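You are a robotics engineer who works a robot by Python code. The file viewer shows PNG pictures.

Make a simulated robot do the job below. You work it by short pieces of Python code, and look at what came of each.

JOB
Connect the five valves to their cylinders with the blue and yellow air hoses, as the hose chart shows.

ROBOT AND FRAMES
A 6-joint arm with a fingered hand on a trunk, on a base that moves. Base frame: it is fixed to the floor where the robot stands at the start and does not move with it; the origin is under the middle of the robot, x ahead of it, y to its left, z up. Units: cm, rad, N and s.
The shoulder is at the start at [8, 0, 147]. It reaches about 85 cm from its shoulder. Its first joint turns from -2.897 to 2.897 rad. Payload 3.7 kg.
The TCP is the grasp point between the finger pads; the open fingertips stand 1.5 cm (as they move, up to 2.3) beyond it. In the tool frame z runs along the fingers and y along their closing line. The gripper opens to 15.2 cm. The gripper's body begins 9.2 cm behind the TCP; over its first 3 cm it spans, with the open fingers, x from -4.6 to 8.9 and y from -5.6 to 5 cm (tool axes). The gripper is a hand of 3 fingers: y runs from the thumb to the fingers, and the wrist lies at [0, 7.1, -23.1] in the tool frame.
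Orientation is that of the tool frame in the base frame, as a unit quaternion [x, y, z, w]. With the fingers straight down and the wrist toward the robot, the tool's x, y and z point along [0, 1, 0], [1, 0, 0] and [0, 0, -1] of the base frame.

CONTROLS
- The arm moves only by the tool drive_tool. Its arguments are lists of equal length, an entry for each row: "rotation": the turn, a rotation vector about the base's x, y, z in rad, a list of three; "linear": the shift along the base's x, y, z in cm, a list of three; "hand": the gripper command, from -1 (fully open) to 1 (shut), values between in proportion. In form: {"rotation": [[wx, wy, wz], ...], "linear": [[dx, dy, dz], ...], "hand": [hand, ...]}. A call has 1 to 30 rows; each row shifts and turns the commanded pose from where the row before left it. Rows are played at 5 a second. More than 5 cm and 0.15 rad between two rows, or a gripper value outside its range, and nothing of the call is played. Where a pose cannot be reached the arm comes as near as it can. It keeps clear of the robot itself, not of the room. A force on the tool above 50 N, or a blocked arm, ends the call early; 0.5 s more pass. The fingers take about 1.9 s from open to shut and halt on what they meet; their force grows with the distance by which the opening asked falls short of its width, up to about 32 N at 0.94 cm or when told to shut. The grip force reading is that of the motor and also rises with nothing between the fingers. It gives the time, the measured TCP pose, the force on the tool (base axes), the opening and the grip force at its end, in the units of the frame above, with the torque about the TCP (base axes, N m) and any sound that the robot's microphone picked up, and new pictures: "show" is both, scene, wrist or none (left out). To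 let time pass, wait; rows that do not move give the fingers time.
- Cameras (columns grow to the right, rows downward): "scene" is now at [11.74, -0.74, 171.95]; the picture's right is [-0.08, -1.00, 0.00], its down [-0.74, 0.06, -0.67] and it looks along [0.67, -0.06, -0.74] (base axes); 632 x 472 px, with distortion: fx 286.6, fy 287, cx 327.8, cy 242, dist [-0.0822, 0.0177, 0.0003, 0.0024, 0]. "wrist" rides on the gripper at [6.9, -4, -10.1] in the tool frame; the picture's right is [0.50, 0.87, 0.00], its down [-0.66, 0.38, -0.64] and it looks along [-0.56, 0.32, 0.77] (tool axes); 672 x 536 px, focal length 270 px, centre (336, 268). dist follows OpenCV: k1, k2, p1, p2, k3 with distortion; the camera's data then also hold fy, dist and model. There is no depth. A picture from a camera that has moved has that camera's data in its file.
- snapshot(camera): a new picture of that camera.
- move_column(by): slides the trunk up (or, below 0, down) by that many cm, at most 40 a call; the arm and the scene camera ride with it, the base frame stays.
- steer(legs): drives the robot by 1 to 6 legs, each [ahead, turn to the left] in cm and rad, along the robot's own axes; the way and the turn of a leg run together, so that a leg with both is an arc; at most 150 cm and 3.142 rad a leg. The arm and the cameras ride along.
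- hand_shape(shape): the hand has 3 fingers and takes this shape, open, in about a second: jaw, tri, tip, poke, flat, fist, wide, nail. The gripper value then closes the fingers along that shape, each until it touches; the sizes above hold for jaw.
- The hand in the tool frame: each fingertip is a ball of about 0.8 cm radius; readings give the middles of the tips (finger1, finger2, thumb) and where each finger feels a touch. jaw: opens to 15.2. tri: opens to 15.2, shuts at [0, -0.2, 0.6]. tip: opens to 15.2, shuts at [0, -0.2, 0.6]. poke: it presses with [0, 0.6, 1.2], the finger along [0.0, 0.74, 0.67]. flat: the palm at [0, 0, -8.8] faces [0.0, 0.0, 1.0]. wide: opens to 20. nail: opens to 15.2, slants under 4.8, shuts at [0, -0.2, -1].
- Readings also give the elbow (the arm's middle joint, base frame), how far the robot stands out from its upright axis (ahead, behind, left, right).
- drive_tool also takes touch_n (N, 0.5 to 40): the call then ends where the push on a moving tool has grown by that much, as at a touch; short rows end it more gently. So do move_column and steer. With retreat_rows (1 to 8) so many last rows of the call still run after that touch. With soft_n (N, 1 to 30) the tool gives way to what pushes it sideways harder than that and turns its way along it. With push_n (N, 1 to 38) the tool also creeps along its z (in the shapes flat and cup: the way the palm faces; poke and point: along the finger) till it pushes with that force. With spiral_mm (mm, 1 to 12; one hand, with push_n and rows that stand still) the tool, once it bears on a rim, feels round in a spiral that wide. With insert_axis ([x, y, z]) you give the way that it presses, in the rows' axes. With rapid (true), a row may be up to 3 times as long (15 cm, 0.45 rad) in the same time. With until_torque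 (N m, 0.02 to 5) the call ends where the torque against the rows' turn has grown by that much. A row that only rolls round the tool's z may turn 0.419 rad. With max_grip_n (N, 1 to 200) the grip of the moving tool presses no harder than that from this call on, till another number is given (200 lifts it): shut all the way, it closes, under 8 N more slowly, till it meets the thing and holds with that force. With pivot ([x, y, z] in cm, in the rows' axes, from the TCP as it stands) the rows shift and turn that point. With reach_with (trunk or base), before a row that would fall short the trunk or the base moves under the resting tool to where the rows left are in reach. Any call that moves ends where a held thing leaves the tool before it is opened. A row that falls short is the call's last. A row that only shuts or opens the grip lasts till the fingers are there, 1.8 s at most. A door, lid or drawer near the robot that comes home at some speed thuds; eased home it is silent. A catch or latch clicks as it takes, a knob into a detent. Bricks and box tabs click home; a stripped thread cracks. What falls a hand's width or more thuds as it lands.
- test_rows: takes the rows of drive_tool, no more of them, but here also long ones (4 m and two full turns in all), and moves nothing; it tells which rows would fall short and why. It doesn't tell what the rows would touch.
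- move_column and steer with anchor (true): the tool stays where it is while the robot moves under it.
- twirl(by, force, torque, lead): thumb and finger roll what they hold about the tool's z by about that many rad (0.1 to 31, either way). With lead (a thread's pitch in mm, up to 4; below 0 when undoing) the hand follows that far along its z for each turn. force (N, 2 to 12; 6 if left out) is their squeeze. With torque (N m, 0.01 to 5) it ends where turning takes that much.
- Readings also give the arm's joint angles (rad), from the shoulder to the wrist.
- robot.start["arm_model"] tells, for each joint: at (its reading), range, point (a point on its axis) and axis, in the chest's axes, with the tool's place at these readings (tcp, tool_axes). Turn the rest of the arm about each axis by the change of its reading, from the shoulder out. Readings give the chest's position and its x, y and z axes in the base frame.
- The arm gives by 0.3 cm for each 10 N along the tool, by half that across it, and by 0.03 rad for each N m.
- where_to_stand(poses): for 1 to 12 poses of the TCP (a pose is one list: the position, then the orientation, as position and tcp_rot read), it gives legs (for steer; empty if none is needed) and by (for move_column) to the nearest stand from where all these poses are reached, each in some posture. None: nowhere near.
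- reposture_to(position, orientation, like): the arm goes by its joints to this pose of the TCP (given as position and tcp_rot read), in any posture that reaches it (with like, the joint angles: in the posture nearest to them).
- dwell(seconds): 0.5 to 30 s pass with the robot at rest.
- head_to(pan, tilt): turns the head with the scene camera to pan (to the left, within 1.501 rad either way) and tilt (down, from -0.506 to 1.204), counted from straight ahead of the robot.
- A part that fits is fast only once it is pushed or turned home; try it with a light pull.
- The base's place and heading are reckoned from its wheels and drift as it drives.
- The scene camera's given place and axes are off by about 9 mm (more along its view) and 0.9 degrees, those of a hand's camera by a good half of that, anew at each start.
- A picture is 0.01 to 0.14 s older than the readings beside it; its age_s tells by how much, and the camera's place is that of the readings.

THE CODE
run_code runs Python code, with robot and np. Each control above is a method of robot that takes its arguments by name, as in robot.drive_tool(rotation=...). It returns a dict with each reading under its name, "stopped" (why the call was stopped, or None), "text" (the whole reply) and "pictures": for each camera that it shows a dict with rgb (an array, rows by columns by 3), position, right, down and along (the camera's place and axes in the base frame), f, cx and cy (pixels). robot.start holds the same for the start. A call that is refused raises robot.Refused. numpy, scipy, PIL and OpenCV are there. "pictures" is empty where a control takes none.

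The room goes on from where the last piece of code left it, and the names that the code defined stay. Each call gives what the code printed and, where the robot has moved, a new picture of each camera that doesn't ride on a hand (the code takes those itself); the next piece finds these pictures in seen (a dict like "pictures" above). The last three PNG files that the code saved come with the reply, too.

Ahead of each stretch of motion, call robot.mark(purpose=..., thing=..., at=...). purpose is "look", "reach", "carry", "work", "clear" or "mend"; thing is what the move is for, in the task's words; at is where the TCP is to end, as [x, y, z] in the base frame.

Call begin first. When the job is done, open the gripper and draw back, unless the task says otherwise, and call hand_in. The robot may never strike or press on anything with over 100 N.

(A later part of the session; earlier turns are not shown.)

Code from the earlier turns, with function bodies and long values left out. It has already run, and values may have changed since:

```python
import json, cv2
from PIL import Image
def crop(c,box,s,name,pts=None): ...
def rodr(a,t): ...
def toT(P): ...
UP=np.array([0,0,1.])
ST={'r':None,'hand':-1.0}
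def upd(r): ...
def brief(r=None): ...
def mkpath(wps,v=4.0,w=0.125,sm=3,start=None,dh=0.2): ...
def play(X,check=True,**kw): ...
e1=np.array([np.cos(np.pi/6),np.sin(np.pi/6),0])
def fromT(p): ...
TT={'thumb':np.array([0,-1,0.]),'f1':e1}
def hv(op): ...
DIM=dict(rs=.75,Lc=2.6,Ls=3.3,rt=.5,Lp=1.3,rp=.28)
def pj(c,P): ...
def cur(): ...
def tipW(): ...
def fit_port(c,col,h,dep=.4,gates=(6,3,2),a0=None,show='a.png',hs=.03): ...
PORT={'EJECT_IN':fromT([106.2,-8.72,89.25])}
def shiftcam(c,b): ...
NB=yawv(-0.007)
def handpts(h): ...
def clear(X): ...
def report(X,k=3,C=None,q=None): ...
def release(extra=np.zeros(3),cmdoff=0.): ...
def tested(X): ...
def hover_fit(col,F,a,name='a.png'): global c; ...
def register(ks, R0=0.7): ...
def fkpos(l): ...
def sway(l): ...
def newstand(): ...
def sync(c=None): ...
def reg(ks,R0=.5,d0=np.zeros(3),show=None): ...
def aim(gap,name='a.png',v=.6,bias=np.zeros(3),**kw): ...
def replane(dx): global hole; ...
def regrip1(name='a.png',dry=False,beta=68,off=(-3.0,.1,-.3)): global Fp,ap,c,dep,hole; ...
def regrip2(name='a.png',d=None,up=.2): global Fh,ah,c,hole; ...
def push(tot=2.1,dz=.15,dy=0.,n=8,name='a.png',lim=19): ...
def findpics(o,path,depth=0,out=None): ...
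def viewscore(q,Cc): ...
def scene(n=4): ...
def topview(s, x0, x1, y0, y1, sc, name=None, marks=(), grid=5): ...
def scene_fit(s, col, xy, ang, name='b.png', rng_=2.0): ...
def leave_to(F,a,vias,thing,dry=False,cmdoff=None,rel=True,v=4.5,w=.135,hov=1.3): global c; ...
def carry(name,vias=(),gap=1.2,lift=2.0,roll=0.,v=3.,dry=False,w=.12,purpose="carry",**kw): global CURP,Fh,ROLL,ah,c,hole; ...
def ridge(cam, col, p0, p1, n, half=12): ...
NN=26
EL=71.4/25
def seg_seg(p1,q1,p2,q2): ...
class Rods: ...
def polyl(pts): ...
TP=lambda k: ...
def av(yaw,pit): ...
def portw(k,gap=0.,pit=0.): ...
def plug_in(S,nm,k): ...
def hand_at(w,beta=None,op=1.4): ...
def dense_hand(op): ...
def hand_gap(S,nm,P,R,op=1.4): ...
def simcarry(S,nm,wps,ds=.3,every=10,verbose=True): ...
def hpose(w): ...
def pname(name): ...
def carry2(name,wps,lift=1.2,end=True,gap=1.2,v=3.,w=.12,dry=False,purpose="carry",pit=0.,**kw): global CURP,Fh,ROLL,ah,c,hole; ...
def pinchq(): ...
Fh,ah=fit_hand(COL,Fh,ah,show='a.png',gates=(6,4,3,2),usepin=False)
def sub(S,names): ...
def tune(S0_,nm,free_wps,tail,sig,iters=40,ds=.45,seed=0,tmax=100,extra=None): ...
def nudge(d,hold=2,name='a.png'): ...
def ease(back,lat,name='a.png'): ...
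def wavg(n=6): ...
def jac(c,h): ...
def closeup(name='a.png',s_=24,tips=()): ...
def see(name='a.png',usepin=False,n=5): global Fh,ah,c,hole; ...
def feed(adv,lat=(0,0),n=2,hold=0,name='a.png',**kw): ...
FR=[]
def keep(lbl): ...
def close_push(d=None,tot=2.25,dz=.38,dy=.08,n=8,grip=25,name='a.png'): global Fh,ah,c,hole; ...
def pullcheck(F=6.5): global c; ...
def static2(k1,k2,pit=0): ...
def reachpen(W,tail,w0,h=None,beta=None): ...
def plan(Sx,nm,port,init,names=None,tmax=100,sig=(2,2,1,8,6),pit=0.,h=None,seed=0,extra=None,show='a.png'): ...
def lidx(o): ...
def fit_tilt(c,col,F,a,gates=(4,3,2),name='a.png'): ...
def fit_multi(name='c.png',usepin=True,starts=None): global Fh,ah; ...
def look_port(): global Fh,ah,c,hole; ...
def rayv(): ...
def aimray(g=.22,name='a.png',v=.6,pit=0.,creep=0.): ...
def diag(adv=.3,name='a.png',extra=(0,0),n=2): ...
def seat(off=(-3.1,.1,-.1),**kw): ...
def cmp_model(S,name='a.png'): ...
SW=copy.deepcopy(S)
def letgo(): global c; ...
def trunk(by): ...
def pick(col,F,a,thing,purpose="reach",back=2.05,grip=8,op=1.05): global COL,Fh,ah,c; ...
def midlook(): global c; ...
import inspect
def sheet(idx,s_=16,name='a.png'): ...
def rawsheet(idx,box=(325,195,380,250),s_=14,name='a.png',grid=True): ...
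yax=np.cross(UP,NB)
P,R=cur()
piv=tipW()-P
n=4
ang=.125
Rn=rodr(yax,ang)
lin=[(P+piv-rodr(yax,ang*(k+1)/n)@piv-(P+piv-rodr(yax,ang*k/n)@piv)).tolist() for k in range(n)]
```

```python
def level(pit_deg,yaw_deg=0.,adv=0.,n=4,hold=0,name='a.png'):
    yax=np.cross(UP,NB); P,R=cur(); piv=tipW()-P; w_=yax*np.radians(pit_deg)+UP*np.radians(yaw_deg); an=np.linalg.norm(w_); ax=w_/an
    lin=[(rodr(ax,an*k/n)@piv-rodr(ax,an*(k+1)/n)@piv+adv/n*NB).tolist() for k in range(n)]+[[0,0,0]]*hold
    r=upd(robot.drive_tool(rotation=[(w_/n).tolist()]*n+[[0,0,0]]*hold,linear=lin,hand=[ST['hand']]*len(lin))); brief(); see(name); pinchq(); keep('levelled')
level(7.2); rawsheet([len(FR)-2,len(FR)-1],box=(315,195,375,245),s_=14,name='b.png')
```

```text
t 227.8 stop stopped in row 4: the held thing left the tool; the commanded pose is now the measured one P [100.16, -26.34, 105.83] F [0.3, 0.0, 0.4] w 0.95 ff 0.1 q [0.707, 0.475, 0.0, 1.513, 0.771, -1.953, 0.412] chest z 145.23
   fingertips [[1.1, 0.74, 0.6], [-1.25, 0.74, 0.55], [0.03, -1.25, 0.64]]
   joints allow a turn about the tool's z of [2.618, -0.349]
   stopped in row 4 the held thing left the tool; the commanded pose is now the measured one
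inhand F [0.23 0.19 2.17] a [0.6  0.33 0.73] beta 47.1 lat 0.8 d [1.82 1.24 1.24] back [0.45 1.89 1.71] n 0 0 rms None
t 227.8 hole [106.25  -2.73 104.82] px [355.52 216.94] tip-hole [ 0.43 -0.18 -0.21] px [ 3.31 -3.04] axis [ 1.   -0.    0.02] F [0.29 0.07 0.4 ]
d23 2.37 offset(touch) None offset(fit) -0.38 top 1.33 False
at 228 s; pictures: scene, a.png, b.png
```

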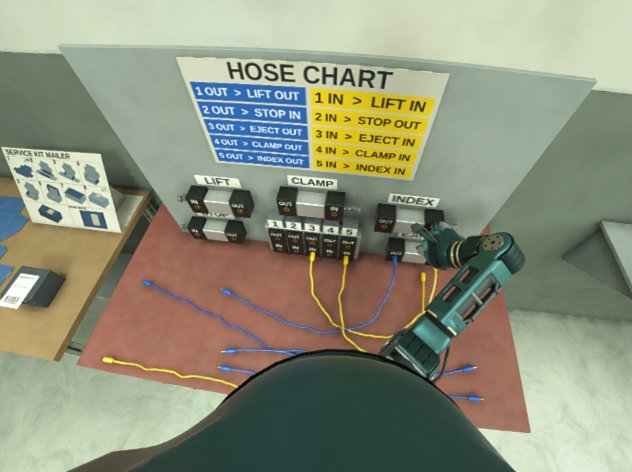

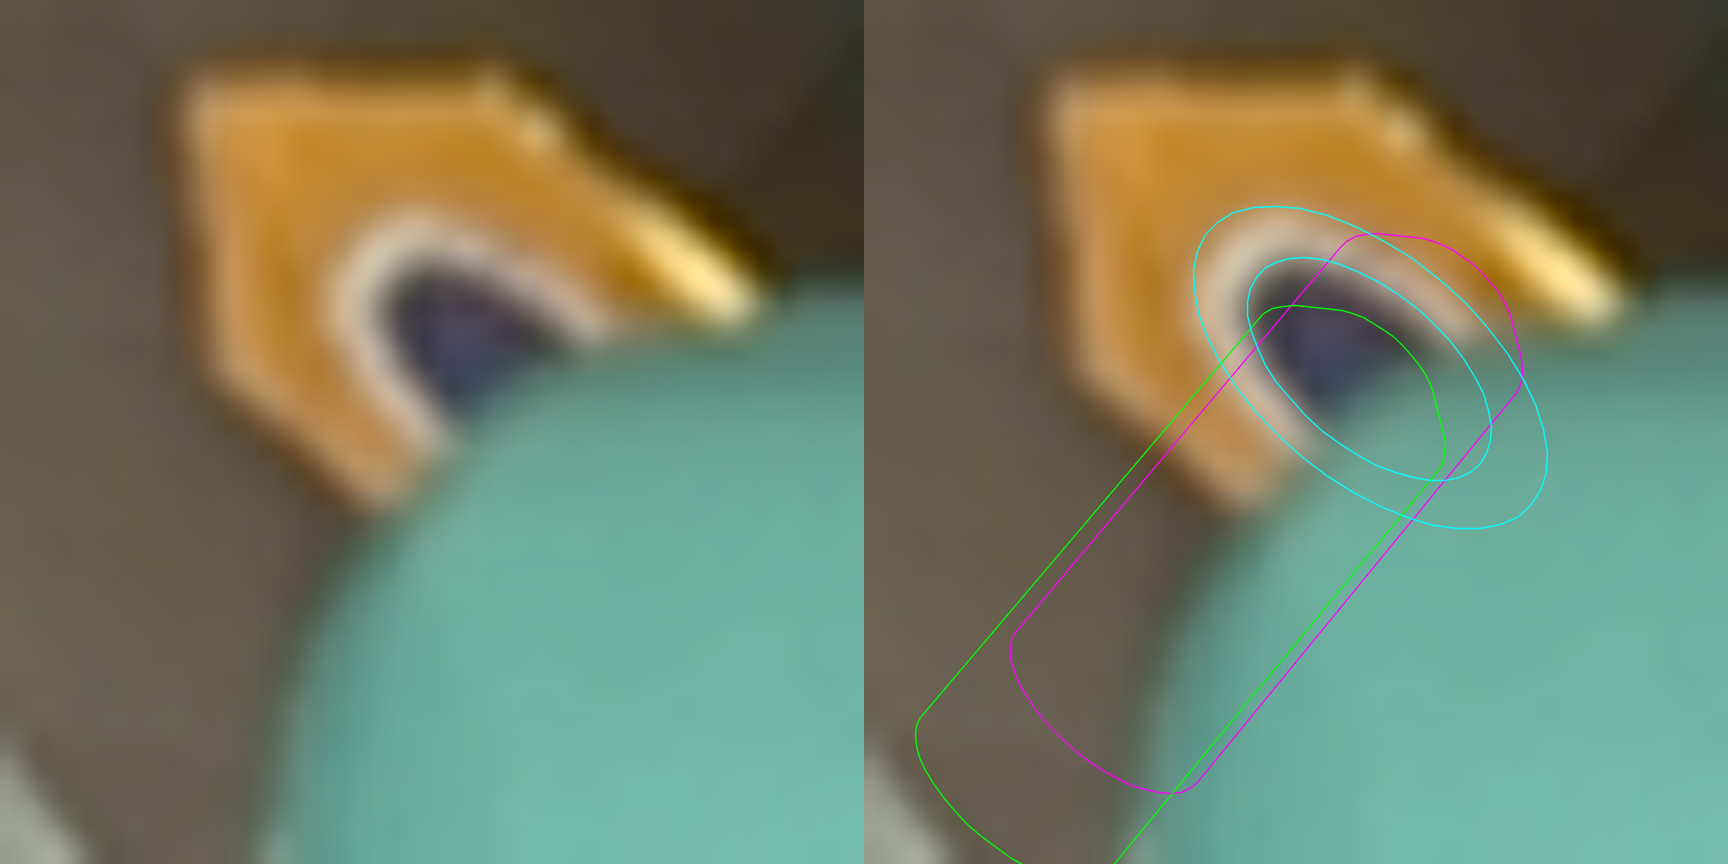

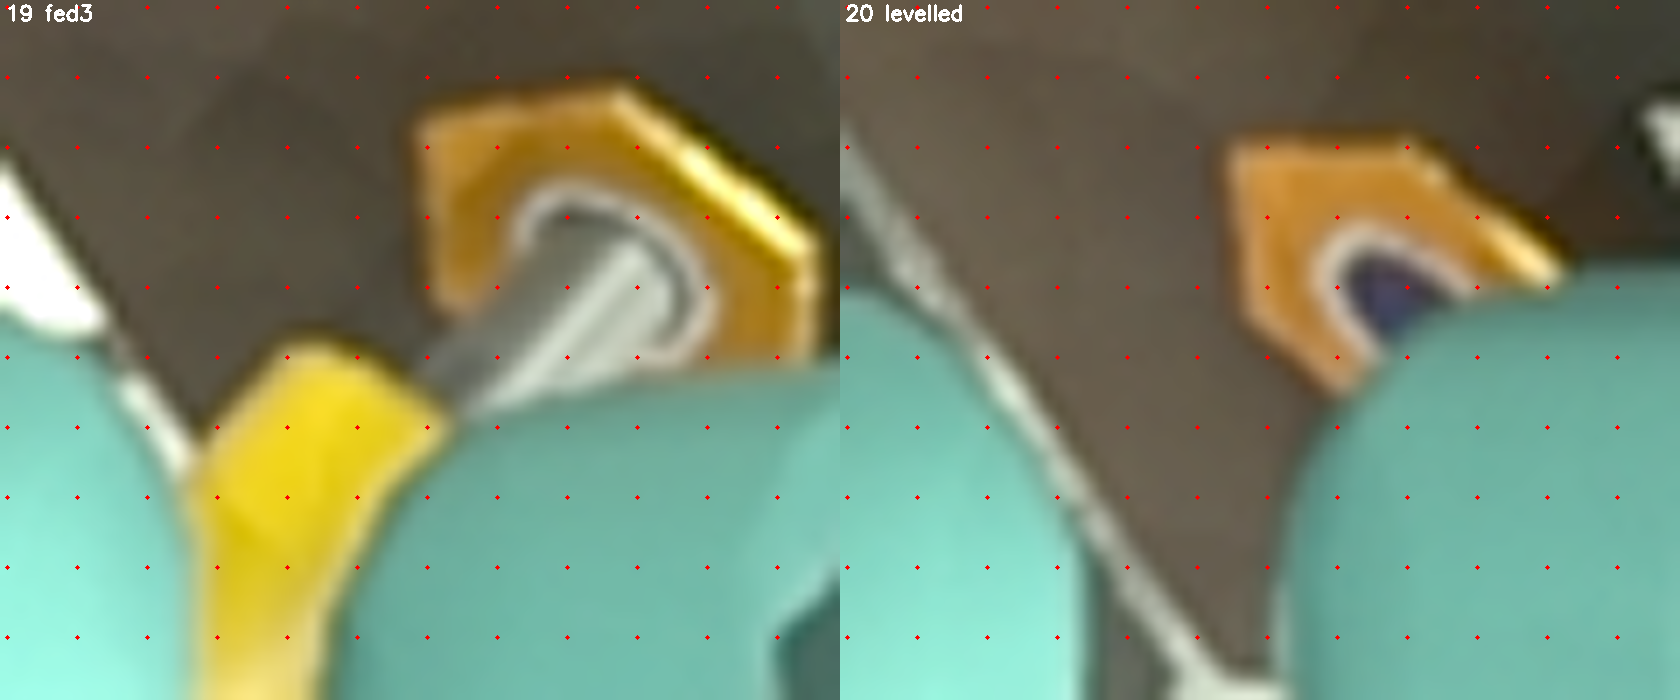

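```python
import linecache,re
ks=[k for k in linecache.cache if 'site-packages' not in k and not k.endswith('.py')]
print(len(ks),ks[:3],ks[-3:])
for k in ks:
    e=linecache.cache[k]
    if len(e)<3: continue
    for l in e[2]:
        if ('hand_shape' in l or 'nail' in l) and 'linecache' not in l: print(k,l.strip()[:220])
print(ST['r']['shape'])
s=scene(); topview(s,58,112,-36,98,11,'a.png')
```

```text
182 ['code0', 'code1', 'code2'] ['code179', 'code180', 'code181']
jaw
at 228 s; pictures: a.png
```

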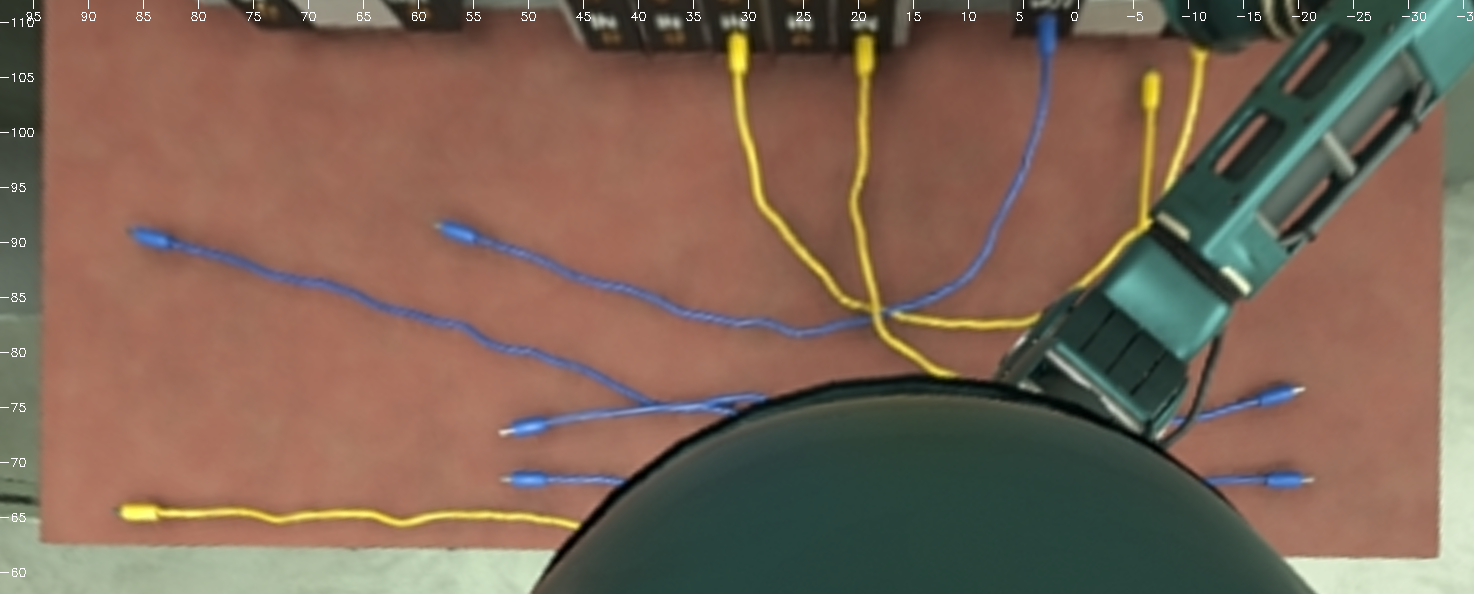

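```python
c=wavg(4); Image.fromarray(c['rgb']).resize((1344,1072),Image.BICUBIC).save('a.png')
print(DIM,TT,e1); print({k:TP(k) for k in PORT})
```

```text
{'rs': 0.65, 'Lc': np.float64(2.4988397518563925), 'Ls': np.float64(2.859030367232636), 'rt': np.float64(0.5189715560649608), 'Lp': 1.3, 'rp': 0.25} {'thumb': array([ 0., -1.,  0.]), 'f1': array([0.87, 0.5 , 0.  ])} [0.87 0.5  0.  ]
{'EJECT_IN': array([106.2 ,  -8.72,  89.25]), 'LIFT_IN': array([106.74,  63.64, 104.6 ]), 'LIFT_OUT': array([106.65,  50.72, 104.6 ]), 'STOP_IN': array([106.79,  69.58,  89.25]), 'STOP_OUT': array([106.69,  56.66,  89.25]), 'CLAMP_OUT': array([106.54,  37.04, 107.58]), 'CLAMP_IN': array([106.45,  24.12, 107.58]), 'INDEX_OUT': array([106.34,  10.24, 104.6 ]), 'INDEX_IN': array([106.25,  -2.69, 104.6 ]), 'EJECT_OUT': array([106.3 ,   4.21,  89.25]), '1OUT': array([106.58,  41.9 ,  92.17]), '2OUT': array([106.54,  36.35,  92.17]), '3OUT': array([106.5 ,  30.8 ,  92.17]), '4OUT': array([106.46,  25.15,  92.17]), '5OUT': array([106.42,  19.53,  92.17]), '1IN': array([106.58,  41.9 ,  86.02]), '2IN': array([106.54,  36.35,  86.02]), '3IN': array([106.5 ,  30.8 ,  86.02]), '4IN': array([106.46,  25.15,  86.02]), '5IN': array([106.42,  19.53,  86.02])}
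at 228 s; pictures: a.png
```

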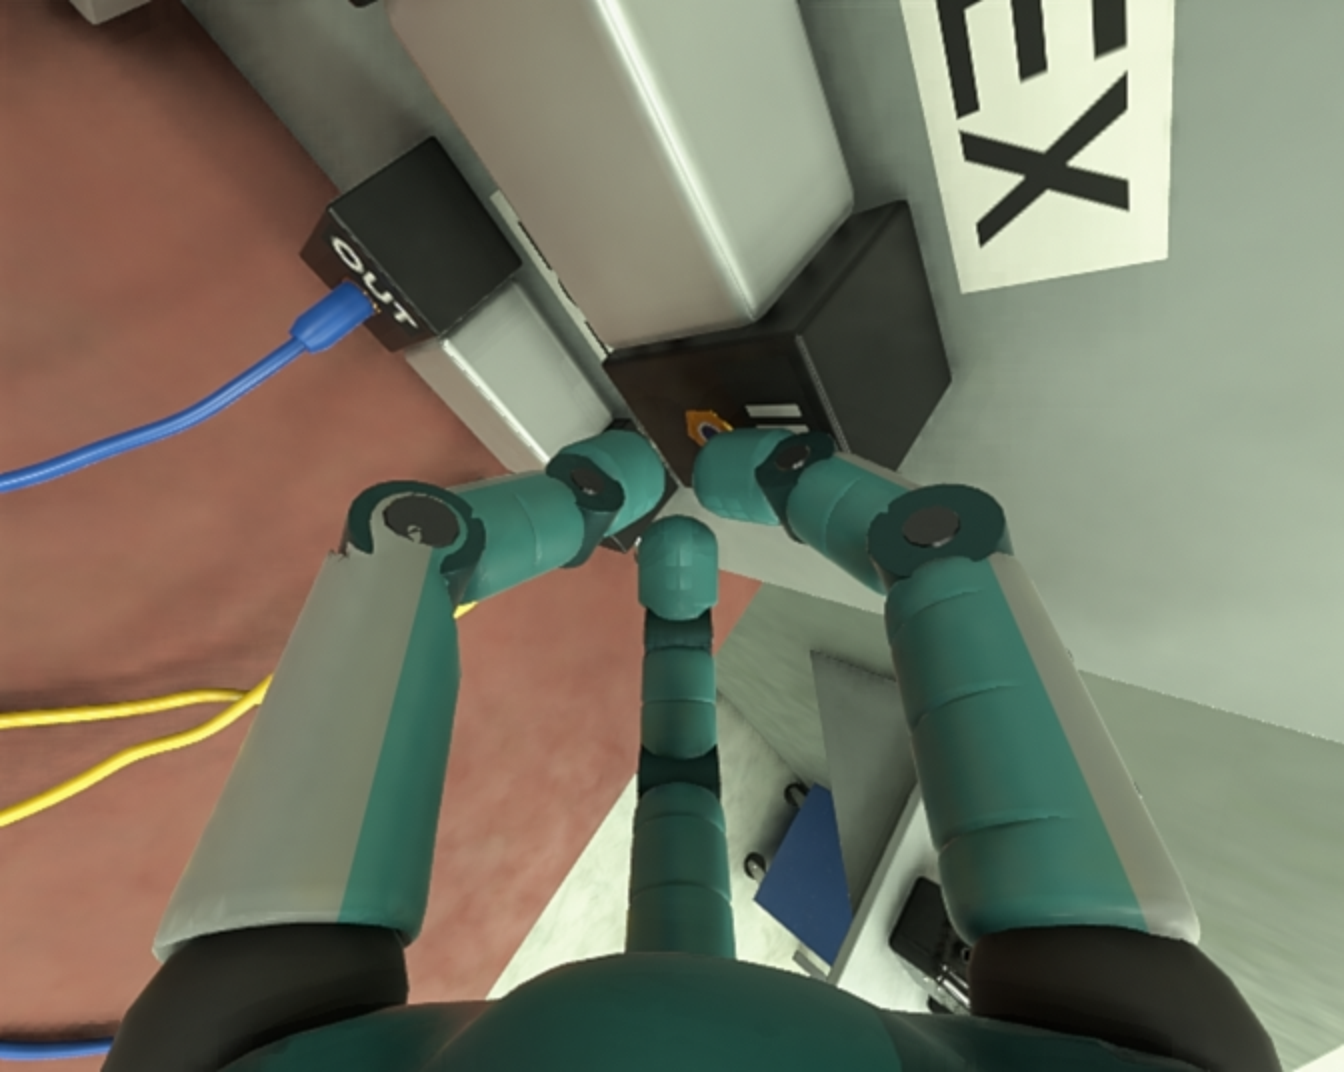

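```python
P1,R1=hand_at(np.array([91,-3.,95.5,-5,0]),beta=np.radians(50))
P,R=cur()
X=mkpath([(P-3*NB,R,None,2.),(P1,R1,hv(2.6),4.)],w=.12)
report(X,1)
robot.mark(purpose="mend",thing="the fallen plug of the yellow hose from 5 IN",at=P1.tolist())
r=play(tested(X)); brief()
c=wavg(4); Image.fromarray(c['rgb']).resize((1344,1072),Image.BICUBIC).save('a.png')
s=scene(); topview(s,58,112,-36,50,16,'b.png')
```

```text
[[  0.71   0.47   1.52   0.77  -1.96   0.41   0.   103.56  -2.8  105.81   0.5   22.1 ]
 [  0.72   0.46   1.54   0.78  -1.97   0.41   0.   102.92  -2.79 105.81   1.15  22.1 ]
 [  0.74   0.42   1.59   0.78  -1.99   0.41   0.   101.51  -2.8  105.41   2.54  21.69]
 [  0.78   0.36   1.64   0.79  -1.99   0.38   0.    99.18  -2.82 104.11   4.8   20.35]
 [  0.83   0.28   1.67   0.78  -1.98   0.31   0.    96.57  -2.87 101.9    7.29  18.07]
 [  0.89   0.2    1.67   0.77  -1.94   0.23   0.    93.81  -2.94  99.2    9.92  15.29]
 [  0.93   0.16   1.66   0.76  -1.92   0.17   0.    91.97  -2.98  97.4   11.67  13.44]
 [  0.95   0.13   1.65   0.76  -1.91   0.13   0.    91.05  -3.    96.5   12.54  12.51]
 [  0.95   0.13   1.65   0.76  -1.91   0.13   0.    91.05  -3.    96.5   12.54  12.51]]
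t 229.9 stop None P [87.91, -23.67, 96.42] F [0.4, 0.0, -0.6] w 2.52 ff 0.1 q [0.951, 0.133, 0.0, 1.646, 0.763, -1.897, 0.124] chest z 145.23
   fingertips [[1.83, 0.99, 0.6], [-1.77, 0.92, 0.58], [0.01, -2.13, 0.61]]
   joints allow a turn about the tool's z of [2.793, -2.967]
at 230 s; pictures: scene, a.png, b.png
```

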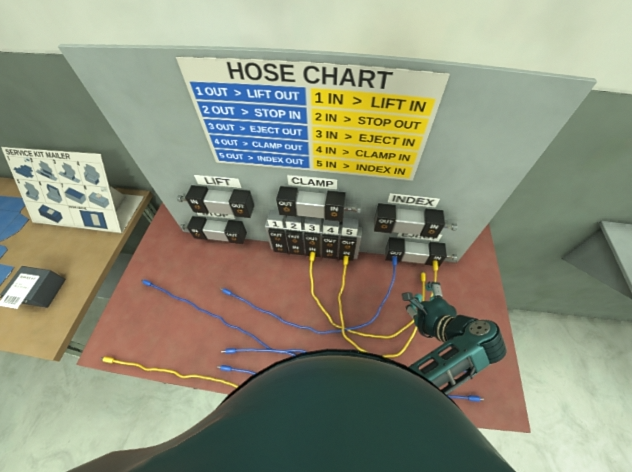

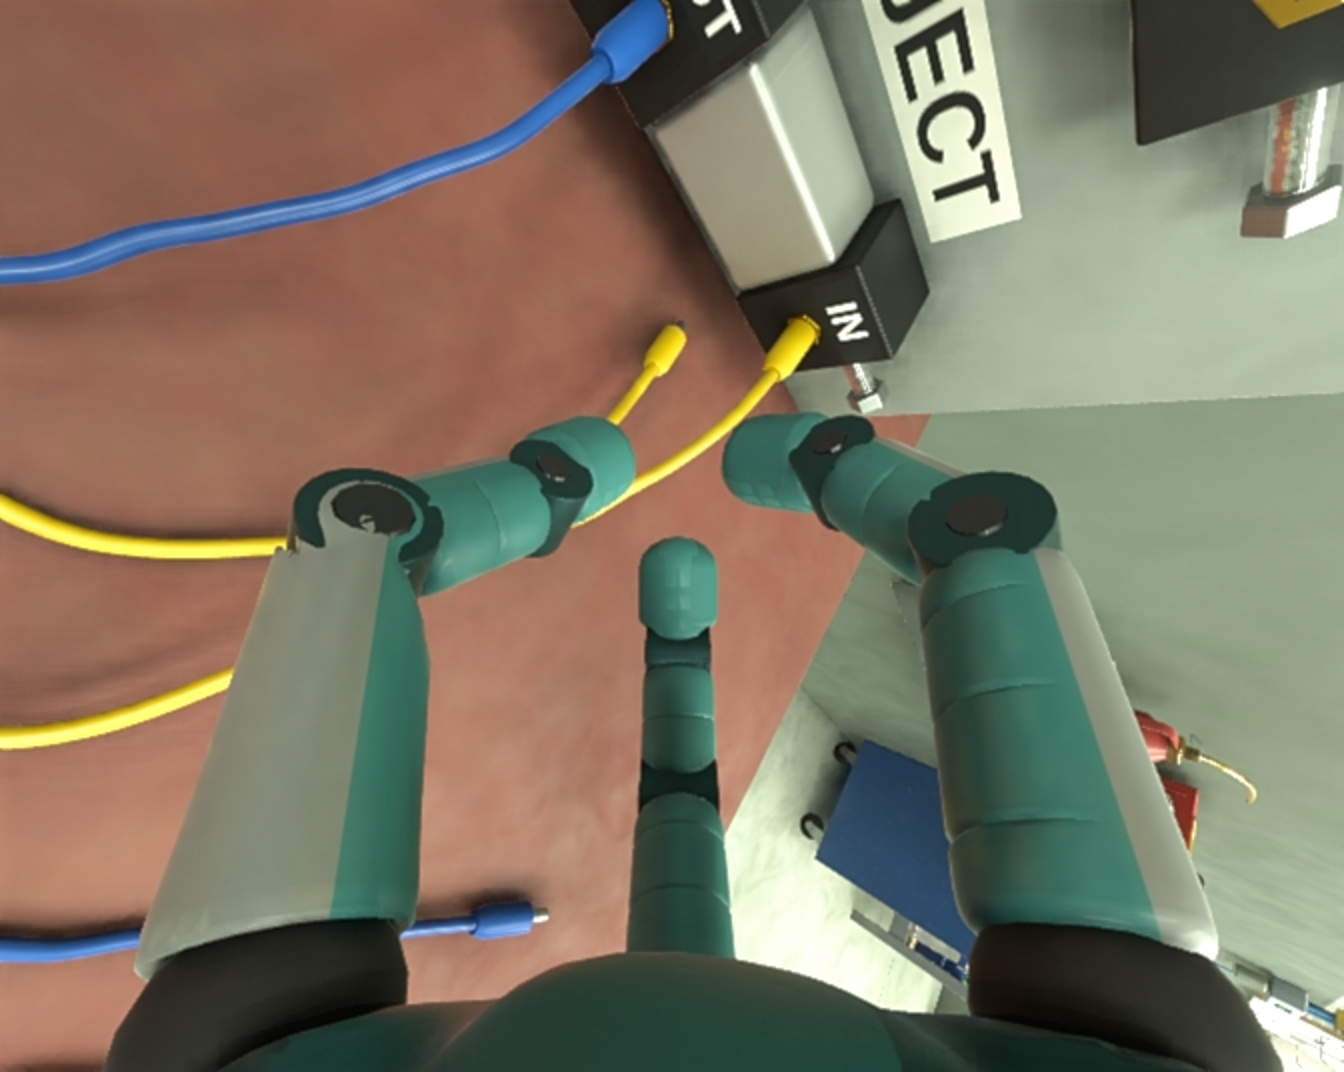

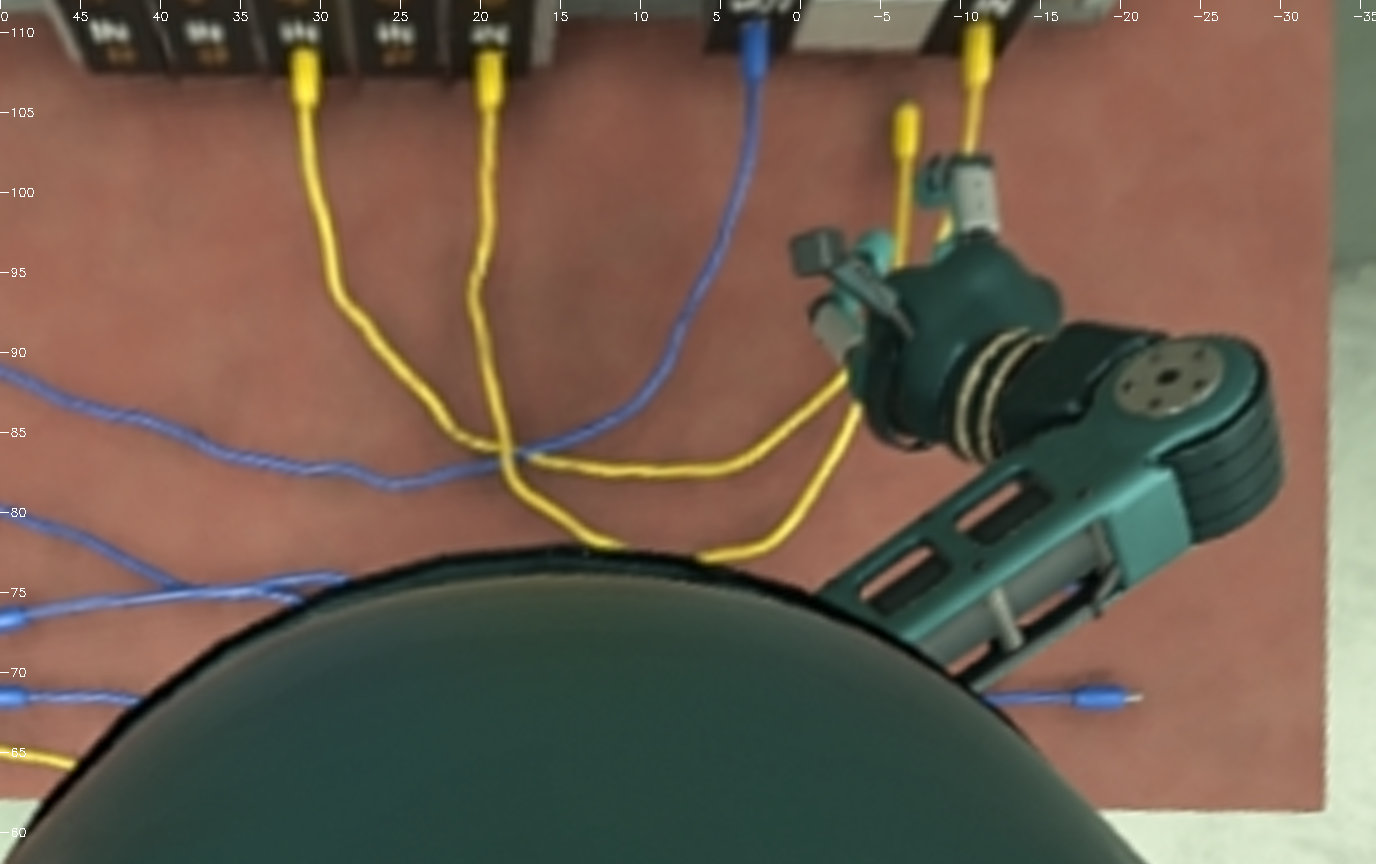

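```python
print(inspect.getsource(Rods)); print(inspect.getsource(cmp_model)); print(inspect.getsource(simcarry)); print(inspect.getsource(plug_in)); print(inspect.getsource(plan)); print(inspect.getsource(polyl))
cw=c; cprev=FR[-1]['c']
i1=topview(cw,70,110,-24,14,16); i2=topview(cprev,70,110,-24,14,16); i3=topview(s,70,110,-24,14,16)
Image.fromarray(np.hstack([i1,i2,i3])).save('a.png')
print(toT(cw['position']),toT(cprev['position']),toT(s['position']))
```

```text
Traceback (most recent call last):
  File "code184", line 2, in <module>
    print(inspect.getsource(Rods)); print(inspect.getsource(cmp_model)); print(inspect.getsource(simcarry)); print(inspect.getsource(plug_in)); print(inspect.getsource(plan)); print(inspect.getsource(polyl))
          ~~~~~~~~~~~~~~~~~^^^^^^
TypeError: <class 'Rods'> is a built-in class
at 230 s; pictures: none, as the robot has not moved
```

```python
def cell(pat):
    out=[]
    for k in sorted([k for k in linecache.cache if k.startswith('code')],key=lambda k:int(k[4:])):
        t=''.join(linecache.cache[k][2])
        if pat in t and 'def cell' not in t and 'cell(' not in t: out.append((k,t))
    return out
k,t=cell('class Rods')[-1]; i=t.index('class Rods'); print(k,t[i:i+6500])
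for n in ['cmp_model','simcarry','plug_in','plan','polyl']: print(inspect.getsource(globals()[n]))
cw=c; cprev=FR[-1]['c']
i1=topview(cw,70,110,-24,14,16); i2=topview(cprev,70,110,-24,14,16); i3=topview(s,70,110,-24,14,16)
Image.fromarray(np.hstack([i1,i2,i3])).save('a.png')
print(toT(cw['position']),toT(cprev['position']),toT(s['position']))
```

```text
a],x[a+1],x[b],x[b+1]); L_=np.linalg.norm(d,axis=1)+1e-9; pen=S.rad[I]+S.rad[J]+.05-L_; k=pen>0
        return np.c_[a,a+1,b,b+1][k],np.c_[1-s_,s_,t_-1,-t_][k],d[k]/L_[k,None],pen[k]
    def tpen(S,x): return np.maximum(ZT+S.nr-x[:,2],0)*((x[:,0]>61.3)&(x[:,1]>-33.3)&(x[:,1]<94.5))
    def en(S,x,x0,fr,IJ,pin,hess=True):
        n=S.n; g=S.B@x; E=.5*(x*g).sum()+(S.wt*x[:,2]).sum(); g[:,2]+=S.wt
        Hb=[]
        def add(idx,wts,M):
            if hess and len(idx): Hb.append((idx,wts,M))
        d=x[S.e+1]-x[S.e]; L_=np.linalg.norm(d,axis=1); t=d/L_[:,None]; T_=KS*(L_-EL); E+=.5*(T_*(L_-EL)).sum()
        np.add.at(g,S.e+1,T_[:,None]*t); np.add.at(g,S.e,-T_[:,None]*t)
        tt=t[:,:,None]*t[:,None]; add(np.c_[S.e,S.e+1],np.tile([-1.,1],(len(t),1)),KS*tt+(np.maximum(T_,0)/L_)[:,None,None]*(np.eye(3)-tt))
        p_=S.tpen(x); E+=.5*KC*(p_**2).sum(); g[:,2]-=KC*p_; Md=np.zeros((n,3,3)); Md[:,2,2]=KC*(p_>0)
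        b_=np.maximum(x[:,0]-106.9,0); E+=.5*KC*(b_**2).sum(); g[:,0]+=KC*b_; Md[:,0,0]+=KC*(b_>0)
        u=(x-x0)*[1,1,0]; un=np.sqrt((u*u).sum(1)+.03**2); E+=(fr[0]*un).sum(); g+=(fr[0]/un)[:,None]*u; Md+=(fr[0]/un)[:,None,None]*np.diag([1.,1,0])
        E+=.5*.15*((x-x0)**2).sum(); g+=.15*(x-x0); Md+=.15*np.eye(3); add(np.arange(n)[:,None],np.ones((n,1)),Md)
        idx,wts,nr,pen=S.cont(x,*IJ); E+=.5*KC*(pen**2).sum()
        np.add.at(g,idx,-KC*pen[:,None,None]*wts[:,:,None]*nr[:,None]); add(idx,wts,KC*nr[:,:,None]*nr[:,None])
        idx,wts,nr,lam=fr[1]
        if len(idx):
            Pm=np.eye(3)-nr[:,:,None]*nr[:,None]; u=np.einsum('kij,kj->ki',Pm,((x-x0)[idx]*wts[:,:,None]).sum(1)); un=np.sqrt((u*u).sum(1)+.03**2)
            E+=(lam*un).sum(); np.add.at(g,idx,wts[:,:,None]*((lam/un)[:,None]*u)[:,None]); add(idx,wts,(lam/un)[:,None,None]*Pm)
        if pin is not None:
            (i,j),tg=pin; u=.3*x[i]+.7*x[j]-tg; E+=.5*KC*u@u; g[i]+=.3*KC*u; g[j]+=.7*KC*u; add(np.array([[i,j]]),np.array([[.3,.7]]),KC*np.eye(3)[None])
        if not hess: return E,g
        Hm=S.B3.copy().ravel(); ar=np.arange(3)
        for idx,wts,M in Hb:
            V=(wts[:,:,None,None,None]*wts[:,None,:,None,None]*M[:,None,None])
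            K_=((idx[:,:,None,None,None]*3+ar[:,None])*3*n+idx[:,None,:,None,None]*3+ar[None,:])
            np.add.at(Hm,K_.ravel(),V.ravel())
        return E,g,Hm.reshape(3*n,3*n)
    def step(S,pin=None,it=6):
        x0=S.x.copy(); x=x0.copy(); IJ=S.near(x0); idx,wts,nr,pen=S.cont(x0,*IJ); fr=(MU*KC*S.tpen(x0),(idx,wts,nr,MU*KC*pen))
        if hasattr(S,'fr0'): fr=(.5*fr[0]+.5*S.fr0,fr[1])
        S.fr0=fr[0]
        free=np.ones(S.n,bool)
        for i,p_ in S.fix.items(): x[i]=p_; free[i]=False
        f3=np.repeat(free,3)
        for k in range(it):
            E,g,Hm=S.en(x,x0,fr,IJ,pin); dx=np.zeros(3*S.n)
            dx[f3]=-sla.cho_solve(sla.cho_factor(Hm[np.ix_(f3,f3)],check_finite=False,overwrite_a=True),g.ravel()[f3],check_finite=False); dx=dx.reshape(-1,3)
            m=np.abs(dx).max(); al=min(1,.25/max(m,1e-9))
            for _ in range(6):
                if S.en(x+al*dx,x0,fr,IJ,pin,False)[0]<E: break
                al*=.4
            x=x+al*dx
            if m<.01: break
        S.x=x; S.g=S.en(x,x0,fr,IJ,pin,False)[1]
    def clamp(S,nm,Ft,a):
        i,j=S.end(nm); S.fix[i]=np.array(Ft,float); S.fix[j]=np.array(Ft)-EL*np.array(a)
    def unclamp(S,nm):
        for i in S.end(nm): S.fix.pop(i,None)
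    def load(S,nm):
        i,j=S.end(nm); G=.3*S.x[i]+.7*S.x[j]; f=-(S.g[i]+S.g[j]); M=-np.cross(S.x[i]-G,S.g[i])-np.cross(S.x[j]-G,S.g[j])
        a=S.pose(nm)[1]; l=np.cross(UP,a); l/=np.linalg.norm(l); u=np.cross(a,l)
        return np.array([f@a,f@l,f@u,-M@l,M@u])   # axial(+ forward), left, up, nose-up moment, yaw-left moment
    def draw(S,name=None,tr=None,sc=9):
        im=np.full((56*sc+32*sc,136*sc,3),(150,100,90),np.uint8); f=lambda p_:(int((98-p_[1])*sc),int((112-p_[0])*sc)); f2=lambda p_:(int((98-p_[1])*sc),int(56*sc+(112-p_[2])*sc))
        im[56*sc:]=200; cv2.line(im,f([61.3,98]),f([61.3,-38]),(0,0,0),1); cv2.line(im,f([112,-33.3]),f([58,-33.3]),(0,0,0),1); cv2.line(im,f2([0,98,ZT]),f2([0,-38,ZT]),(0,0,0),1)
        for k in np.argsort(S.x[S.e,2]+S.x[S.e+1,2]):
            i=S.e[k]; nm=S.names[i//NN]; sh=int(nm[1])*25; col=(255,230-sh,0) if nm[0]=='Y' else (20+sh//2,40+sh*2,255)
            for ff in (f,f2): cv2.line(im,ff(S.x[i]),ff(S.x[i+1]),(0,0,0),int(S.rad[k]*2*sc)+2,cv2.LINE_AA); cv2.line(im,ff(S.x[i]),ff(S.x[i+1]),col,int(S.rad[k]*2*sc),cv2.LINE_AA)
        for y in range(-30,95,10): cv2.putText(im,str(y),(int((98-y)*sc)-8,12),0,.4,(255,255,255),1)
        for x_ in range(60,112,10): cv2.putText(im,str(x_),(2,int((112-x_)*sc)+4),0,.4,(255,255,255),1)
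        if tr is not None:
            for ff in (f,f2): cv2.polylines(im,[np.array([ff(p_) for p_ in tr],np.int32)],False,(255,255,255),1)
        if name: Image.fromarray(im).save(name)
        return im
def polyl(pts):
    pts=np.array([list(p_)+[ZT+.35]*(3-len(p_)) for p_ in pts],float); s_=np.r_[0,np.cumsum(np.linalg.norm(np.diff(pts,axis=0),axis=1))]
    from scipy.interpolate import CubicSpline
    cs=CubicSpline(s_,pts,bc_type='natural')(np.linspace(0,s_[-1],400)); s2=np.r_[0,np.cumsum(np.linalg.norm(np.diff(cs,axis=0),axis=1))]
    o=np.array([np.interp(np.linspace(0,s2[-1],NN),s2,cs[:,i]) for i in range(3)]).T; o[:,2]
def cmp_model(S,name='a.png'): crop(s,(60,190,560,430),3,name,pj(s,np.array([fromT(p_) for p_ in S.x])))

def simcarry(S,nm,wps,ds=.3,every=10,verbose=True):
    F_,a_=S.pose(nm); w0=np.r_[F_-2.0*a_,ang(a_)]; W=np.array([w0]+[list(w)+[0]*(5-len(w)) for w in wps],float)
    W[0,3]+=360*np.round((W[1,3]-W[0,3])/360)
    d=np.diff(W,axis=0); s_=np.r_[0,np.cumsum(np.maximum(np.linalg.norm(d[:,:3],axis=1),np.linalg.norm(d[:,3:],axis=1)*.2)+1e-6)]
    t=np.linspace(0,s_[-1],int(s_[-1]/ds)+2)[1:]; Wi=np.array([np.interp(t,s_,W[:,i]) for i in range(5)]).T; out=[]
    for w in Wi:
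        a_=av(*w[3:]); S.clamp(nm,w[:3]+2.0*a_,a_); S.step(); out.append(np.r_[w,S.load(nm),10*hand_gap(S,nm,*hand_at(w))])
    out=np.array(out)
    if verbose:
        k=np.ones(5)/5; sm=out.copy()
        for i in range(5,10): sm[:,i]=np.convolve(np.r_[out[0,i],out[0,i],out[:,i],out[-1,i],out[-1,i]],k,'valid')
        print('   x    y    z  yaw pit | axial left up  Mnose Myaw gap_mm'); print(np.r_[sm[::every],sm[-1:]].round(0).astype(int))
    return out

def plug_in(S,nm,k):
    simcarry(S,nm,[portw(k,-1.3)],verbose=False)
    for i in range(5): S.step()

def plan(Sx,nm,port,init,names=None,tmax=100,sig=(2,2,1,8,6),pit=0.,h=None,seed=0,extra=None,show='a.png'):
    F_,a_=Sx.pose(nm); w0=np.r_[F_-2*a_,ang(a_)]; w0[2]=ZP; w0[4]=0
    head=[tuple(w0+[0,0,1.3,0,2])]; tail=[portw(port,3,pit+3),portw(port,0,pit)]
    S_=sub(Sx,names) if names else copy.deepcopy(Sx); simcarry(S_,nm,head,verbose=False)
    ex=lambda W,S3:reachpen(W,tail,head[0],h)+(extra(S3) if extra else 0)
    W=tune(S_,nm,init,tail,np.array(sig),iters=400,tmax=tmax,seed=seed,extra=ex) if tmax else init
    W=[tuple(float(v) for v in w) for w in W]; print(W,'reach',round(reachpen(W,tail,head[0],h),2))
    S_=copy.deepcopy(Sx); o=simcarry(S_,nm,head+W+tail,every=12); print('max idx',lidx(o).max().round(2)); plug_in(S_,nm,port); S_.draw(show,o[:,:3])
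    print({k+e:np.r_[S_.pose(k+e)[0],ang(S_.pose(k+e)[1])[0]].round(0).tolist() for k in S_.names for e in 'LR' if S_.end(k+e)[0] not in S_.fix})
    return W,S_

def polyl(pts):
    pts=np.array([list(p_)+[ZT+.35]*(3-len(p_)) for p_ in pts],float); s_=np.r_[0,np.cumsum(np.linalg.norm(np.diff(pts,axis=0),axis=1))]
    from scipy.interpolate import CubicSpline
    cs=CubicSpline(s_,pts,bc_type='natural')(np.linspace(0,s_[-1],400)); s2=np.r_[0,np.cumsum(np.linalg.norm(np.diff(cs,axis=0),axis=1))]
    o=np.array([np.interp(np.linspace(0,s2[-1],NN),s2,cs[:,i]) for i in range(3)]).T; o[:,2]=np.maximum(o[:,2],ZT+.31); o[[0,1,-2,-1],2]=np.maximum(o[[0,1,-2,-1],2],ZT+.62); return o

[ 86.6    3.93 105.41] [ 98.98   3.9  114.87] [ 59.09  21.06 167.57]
at 230 s; pictures: a.png
```

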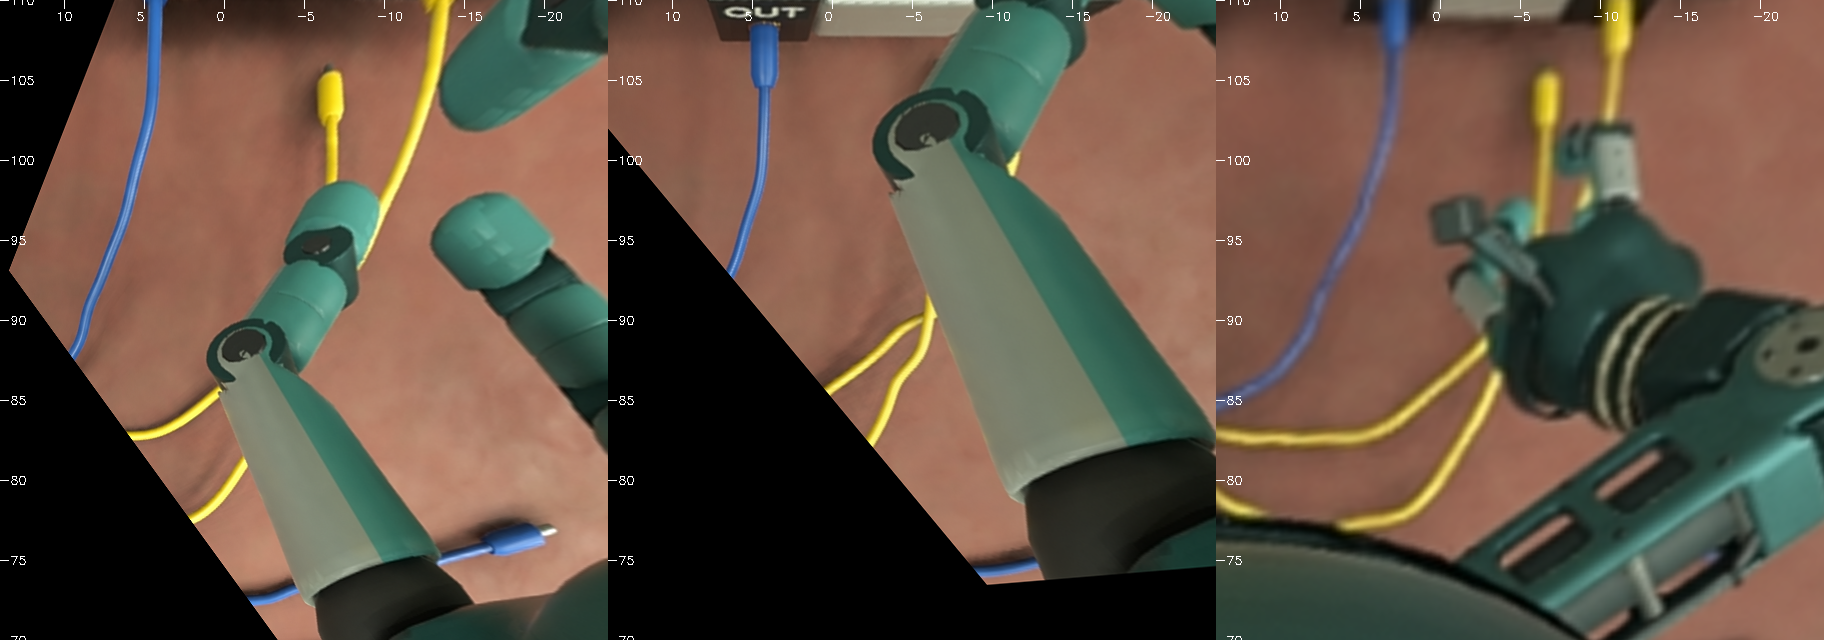

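```python
k,t=cell('class Rods')[-1]; i=t.index('class Rods'); print(k,t[max(0,i-400):i+1900])
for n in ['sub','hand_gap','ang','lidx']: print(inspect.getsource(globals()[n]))
print(SW.names,NN,EL,sorted(SW.fix))
```

```text
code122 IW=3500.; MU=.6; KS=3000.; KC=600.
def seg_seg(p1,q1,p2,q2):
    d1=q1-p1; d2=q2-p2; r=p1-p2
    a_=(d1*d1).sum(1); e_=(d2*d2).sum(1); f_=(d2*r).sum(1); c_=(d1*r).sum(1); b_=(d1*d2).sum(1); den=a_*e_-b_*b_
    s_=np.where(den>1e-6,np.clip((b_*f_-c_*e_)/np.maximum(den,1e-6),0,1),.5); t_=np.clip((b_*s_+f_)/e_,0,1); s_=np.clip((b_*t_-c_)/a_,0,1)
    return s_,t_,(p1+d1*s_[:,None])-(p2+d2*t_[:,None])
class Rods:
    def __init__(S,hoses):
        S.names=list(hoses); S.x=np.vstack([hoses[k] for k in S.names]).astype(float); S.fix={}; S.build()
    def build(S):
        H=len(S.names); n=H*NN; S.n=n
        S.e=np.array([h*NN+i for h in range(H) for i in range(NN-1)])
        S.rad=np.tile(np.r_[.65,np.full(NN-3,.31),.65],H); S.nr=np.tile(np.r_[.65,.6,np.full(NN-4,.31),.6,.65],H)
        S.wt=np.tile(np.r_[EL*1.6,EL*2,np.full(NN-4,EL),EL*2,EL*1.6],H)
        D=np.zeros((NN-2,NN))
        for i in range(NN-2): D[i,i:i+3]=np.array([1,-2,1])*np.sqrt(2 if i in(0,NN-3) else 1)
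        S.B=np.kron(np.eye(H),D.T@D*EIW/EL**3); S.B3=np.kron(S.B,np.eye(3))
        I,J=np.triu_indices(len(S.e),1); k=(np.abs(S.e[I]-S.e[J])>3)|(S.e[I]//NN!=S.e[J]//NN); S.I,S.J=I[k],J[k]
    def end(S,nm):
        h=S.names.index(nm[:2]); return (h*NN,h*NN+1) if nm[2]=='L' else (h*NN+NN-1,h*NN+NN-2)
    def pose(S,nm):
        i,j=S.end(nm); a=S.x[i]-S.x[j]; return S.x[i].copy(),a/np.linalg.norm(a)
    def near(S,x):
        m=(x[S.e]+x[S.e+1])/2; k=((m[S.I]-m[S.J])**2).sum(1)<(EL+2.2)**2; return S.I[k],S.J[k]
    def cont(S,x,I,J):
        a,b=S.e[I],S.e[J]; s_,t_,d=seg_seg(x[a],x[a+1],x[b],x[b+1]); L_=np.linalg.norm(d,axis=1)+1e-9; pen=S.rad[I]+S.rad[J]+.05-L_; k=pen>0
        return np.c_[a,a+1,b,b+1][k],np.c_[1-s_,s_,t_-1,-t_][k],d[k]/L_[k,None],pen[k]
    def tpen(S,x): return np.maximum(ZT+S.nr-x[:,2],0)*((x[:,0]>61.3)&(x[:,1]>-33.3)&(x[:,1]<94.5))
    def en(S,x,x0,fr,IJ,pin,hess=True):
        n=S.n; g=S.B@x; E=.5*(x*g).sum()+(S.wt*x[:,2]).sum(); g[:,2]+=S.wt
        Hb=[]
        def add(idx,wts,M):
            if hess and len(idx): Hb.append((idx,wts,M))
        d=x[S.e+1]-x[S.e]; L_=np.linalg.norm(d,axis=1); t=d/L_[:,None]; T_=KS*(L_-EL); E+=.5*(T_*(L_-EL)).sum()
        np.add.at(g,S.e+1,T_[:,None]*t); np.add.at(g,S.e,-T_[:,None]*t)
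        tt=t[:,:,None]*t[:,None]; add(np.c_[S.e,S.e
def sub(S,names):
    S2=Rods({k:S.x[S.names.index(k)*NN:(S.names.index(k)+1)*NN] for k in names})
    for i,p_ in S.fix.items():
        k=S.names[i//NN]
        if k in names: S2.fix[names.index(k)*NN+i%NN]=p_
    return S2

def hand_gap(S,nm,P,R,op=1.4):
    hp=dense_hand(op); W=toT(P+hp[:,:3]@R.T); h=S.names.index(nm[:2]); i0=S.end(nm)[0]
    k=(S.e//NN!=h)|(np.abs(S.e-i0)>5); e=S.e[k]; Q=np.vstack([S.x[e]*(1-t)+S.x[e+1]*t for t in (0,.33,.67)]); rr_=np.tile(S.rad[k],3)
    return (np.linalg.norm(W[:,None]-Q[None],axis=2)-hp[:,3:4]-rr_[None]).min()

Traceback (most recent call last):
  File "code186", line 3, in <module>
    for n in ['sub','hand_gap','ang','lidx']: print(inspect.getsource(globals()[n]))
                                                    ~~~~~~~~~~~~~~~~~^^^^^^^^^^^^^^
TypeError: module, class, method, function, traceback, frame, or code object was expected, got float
at 230 s; pictures: none, as the robot has not moved
```

```python
k,t=cell('def ang(')[-1]; i=t.index('def ang('); src=t[i:].split('\n')[0]; print(src); exec(src)
import types,copy
mine={'n','k','t','i','f','e','l','ks','piv','yax','lin','Rn','tip','i1','i2','i3','cw','src','P1','R1'}
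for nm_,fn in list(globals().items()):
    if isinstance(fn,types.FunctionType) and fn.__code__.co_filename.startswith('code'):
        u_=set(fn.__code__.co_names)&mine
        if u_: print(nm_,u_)
print(SW.names,NN,EL,sorted(SW.fix)); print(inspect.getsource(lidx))
for nm_ in ('Y1','Y2'):
    h_=SW.names.index(nm_); print(nm_,SW.x[h_*NN:(h_+1)*NN][::2].round(1).tolist())
```

```text
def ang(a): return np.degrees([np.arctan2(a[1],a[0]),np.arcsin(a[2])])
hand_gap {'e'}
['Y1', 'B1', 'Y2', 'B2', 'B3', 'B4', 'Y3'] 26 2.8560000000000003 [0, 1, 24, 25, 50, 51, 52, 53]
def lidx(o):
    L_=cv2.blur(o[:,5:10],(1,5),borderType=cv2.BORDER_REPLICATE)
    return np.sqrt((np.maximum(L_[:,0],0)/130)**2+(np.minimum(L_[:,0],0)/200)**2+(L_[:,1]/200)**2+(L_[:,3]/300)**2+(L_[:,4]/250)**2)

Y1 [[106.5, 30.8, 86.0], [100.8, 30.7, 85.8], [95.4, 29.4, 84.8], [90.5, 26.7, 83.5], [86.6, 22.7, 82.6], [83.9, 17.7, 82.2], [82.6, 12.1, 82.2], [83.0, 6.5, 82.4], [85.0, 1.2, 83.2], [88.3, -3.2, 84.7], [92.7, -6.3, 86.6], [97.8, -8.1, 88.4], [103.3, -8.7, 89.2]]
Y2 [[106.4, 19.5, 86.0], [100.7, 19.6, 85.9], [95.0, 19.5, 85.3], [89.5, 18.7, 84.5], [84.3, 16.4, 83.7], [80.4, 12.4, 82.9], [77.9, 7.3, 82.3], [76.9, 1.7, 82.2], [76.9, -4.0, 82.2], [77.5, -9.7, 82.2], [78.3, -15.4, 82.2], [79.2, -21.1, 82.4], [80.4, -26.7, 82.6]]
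at 230 s; pictures: none, as the robot has not moved
```

```python
S7=copy.deepcopy(SW); h_=S7.names.index('Y2')
pl=[(106.4,19.5,86),(100.7,19.6,85.9),(95,19.7,85.3),(89.5,19.8,84.5),(84,18.7,83.7),(80.7,16.8,83.1),(77.8,11.5,82.4),(77.1,6,82.5),(78,1.5,83.1),(82,-1,84.4),(86,-3,85.5),(89.5,-4.7,85.9),(95,-5.8,85),(100,-6.4,83.5),(105.3,-6.6,82.56)]
S7.x[h_*NN:(h_+1)*NN]=polyl(pl); print(np.linalg.norm(np.diff(S7.x[h_*NN:(h_+1)*NN],axis=0),axis=1).sum())
for i_ in range(25): S7.step()
print(S7.x[h_*NN:(h_+1)*NN].round(1).tolist())
pts=np.array([fromT(p_) for p_ in S7.x[:3*NN]])
a1=crop(s,(280,230,480,370),4,None,pj(s,pts)); 
def drawpts(cc,P_,sc=1.2):
    im=cv2.resize(cc['rgb'],None,fx=sc,fy=sc); d_=(P_-cc['position'])@cc['along']>1
    for u_ in pj(cc,P_[d_]): cv2.circle(im,tuple(((u_+.5)*sc).astype(int).tolist()),3,(255,0,255),-1)
    return im
Image.fromarray(np.hstack([drawpts(cw,pts),drawpts(cprev,pts)])).save('b.png'); cmp_model(S7)
```

```text
72.69616824441519
[[106.4, 19.5, 86.0], [103.6, 19.5, 86.0], [100.7, 19.7, 85.9], [97.9, 19.8, 85.6], [95.0, 20.0, 85.2], [92.2, 20.0, 84.8], [89.4, 19.8, 84.4], [86.7, 19.2, 83.9], [84.0, 18.2, 83.5], [81.6, 16.8, 83.0], [79.6, 14.8, 82.6], [78.2, 12.4, 82.3], [77.4, 9.6, 82.2], [77.5, 6.8, 82.2], [78.3, 4.1, 82.4], [79.7, 1.6, 82.7], [81.7, -0.4, 83.2], [84.0, -2.0, 83.7], [86.5, -3.3, 84.1], [89.1, -4.3, 84.4], [91.9, -5.1, 84.4], [94.6, -5.9, 84.2], [97.4, -6.5, 83.9], [100.1, -7.1, 83.4], [102.9, -7.7, 83.0], [105.7, -8.3, 82.5]]
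at 230 s; pictures: b.png, a.png
```

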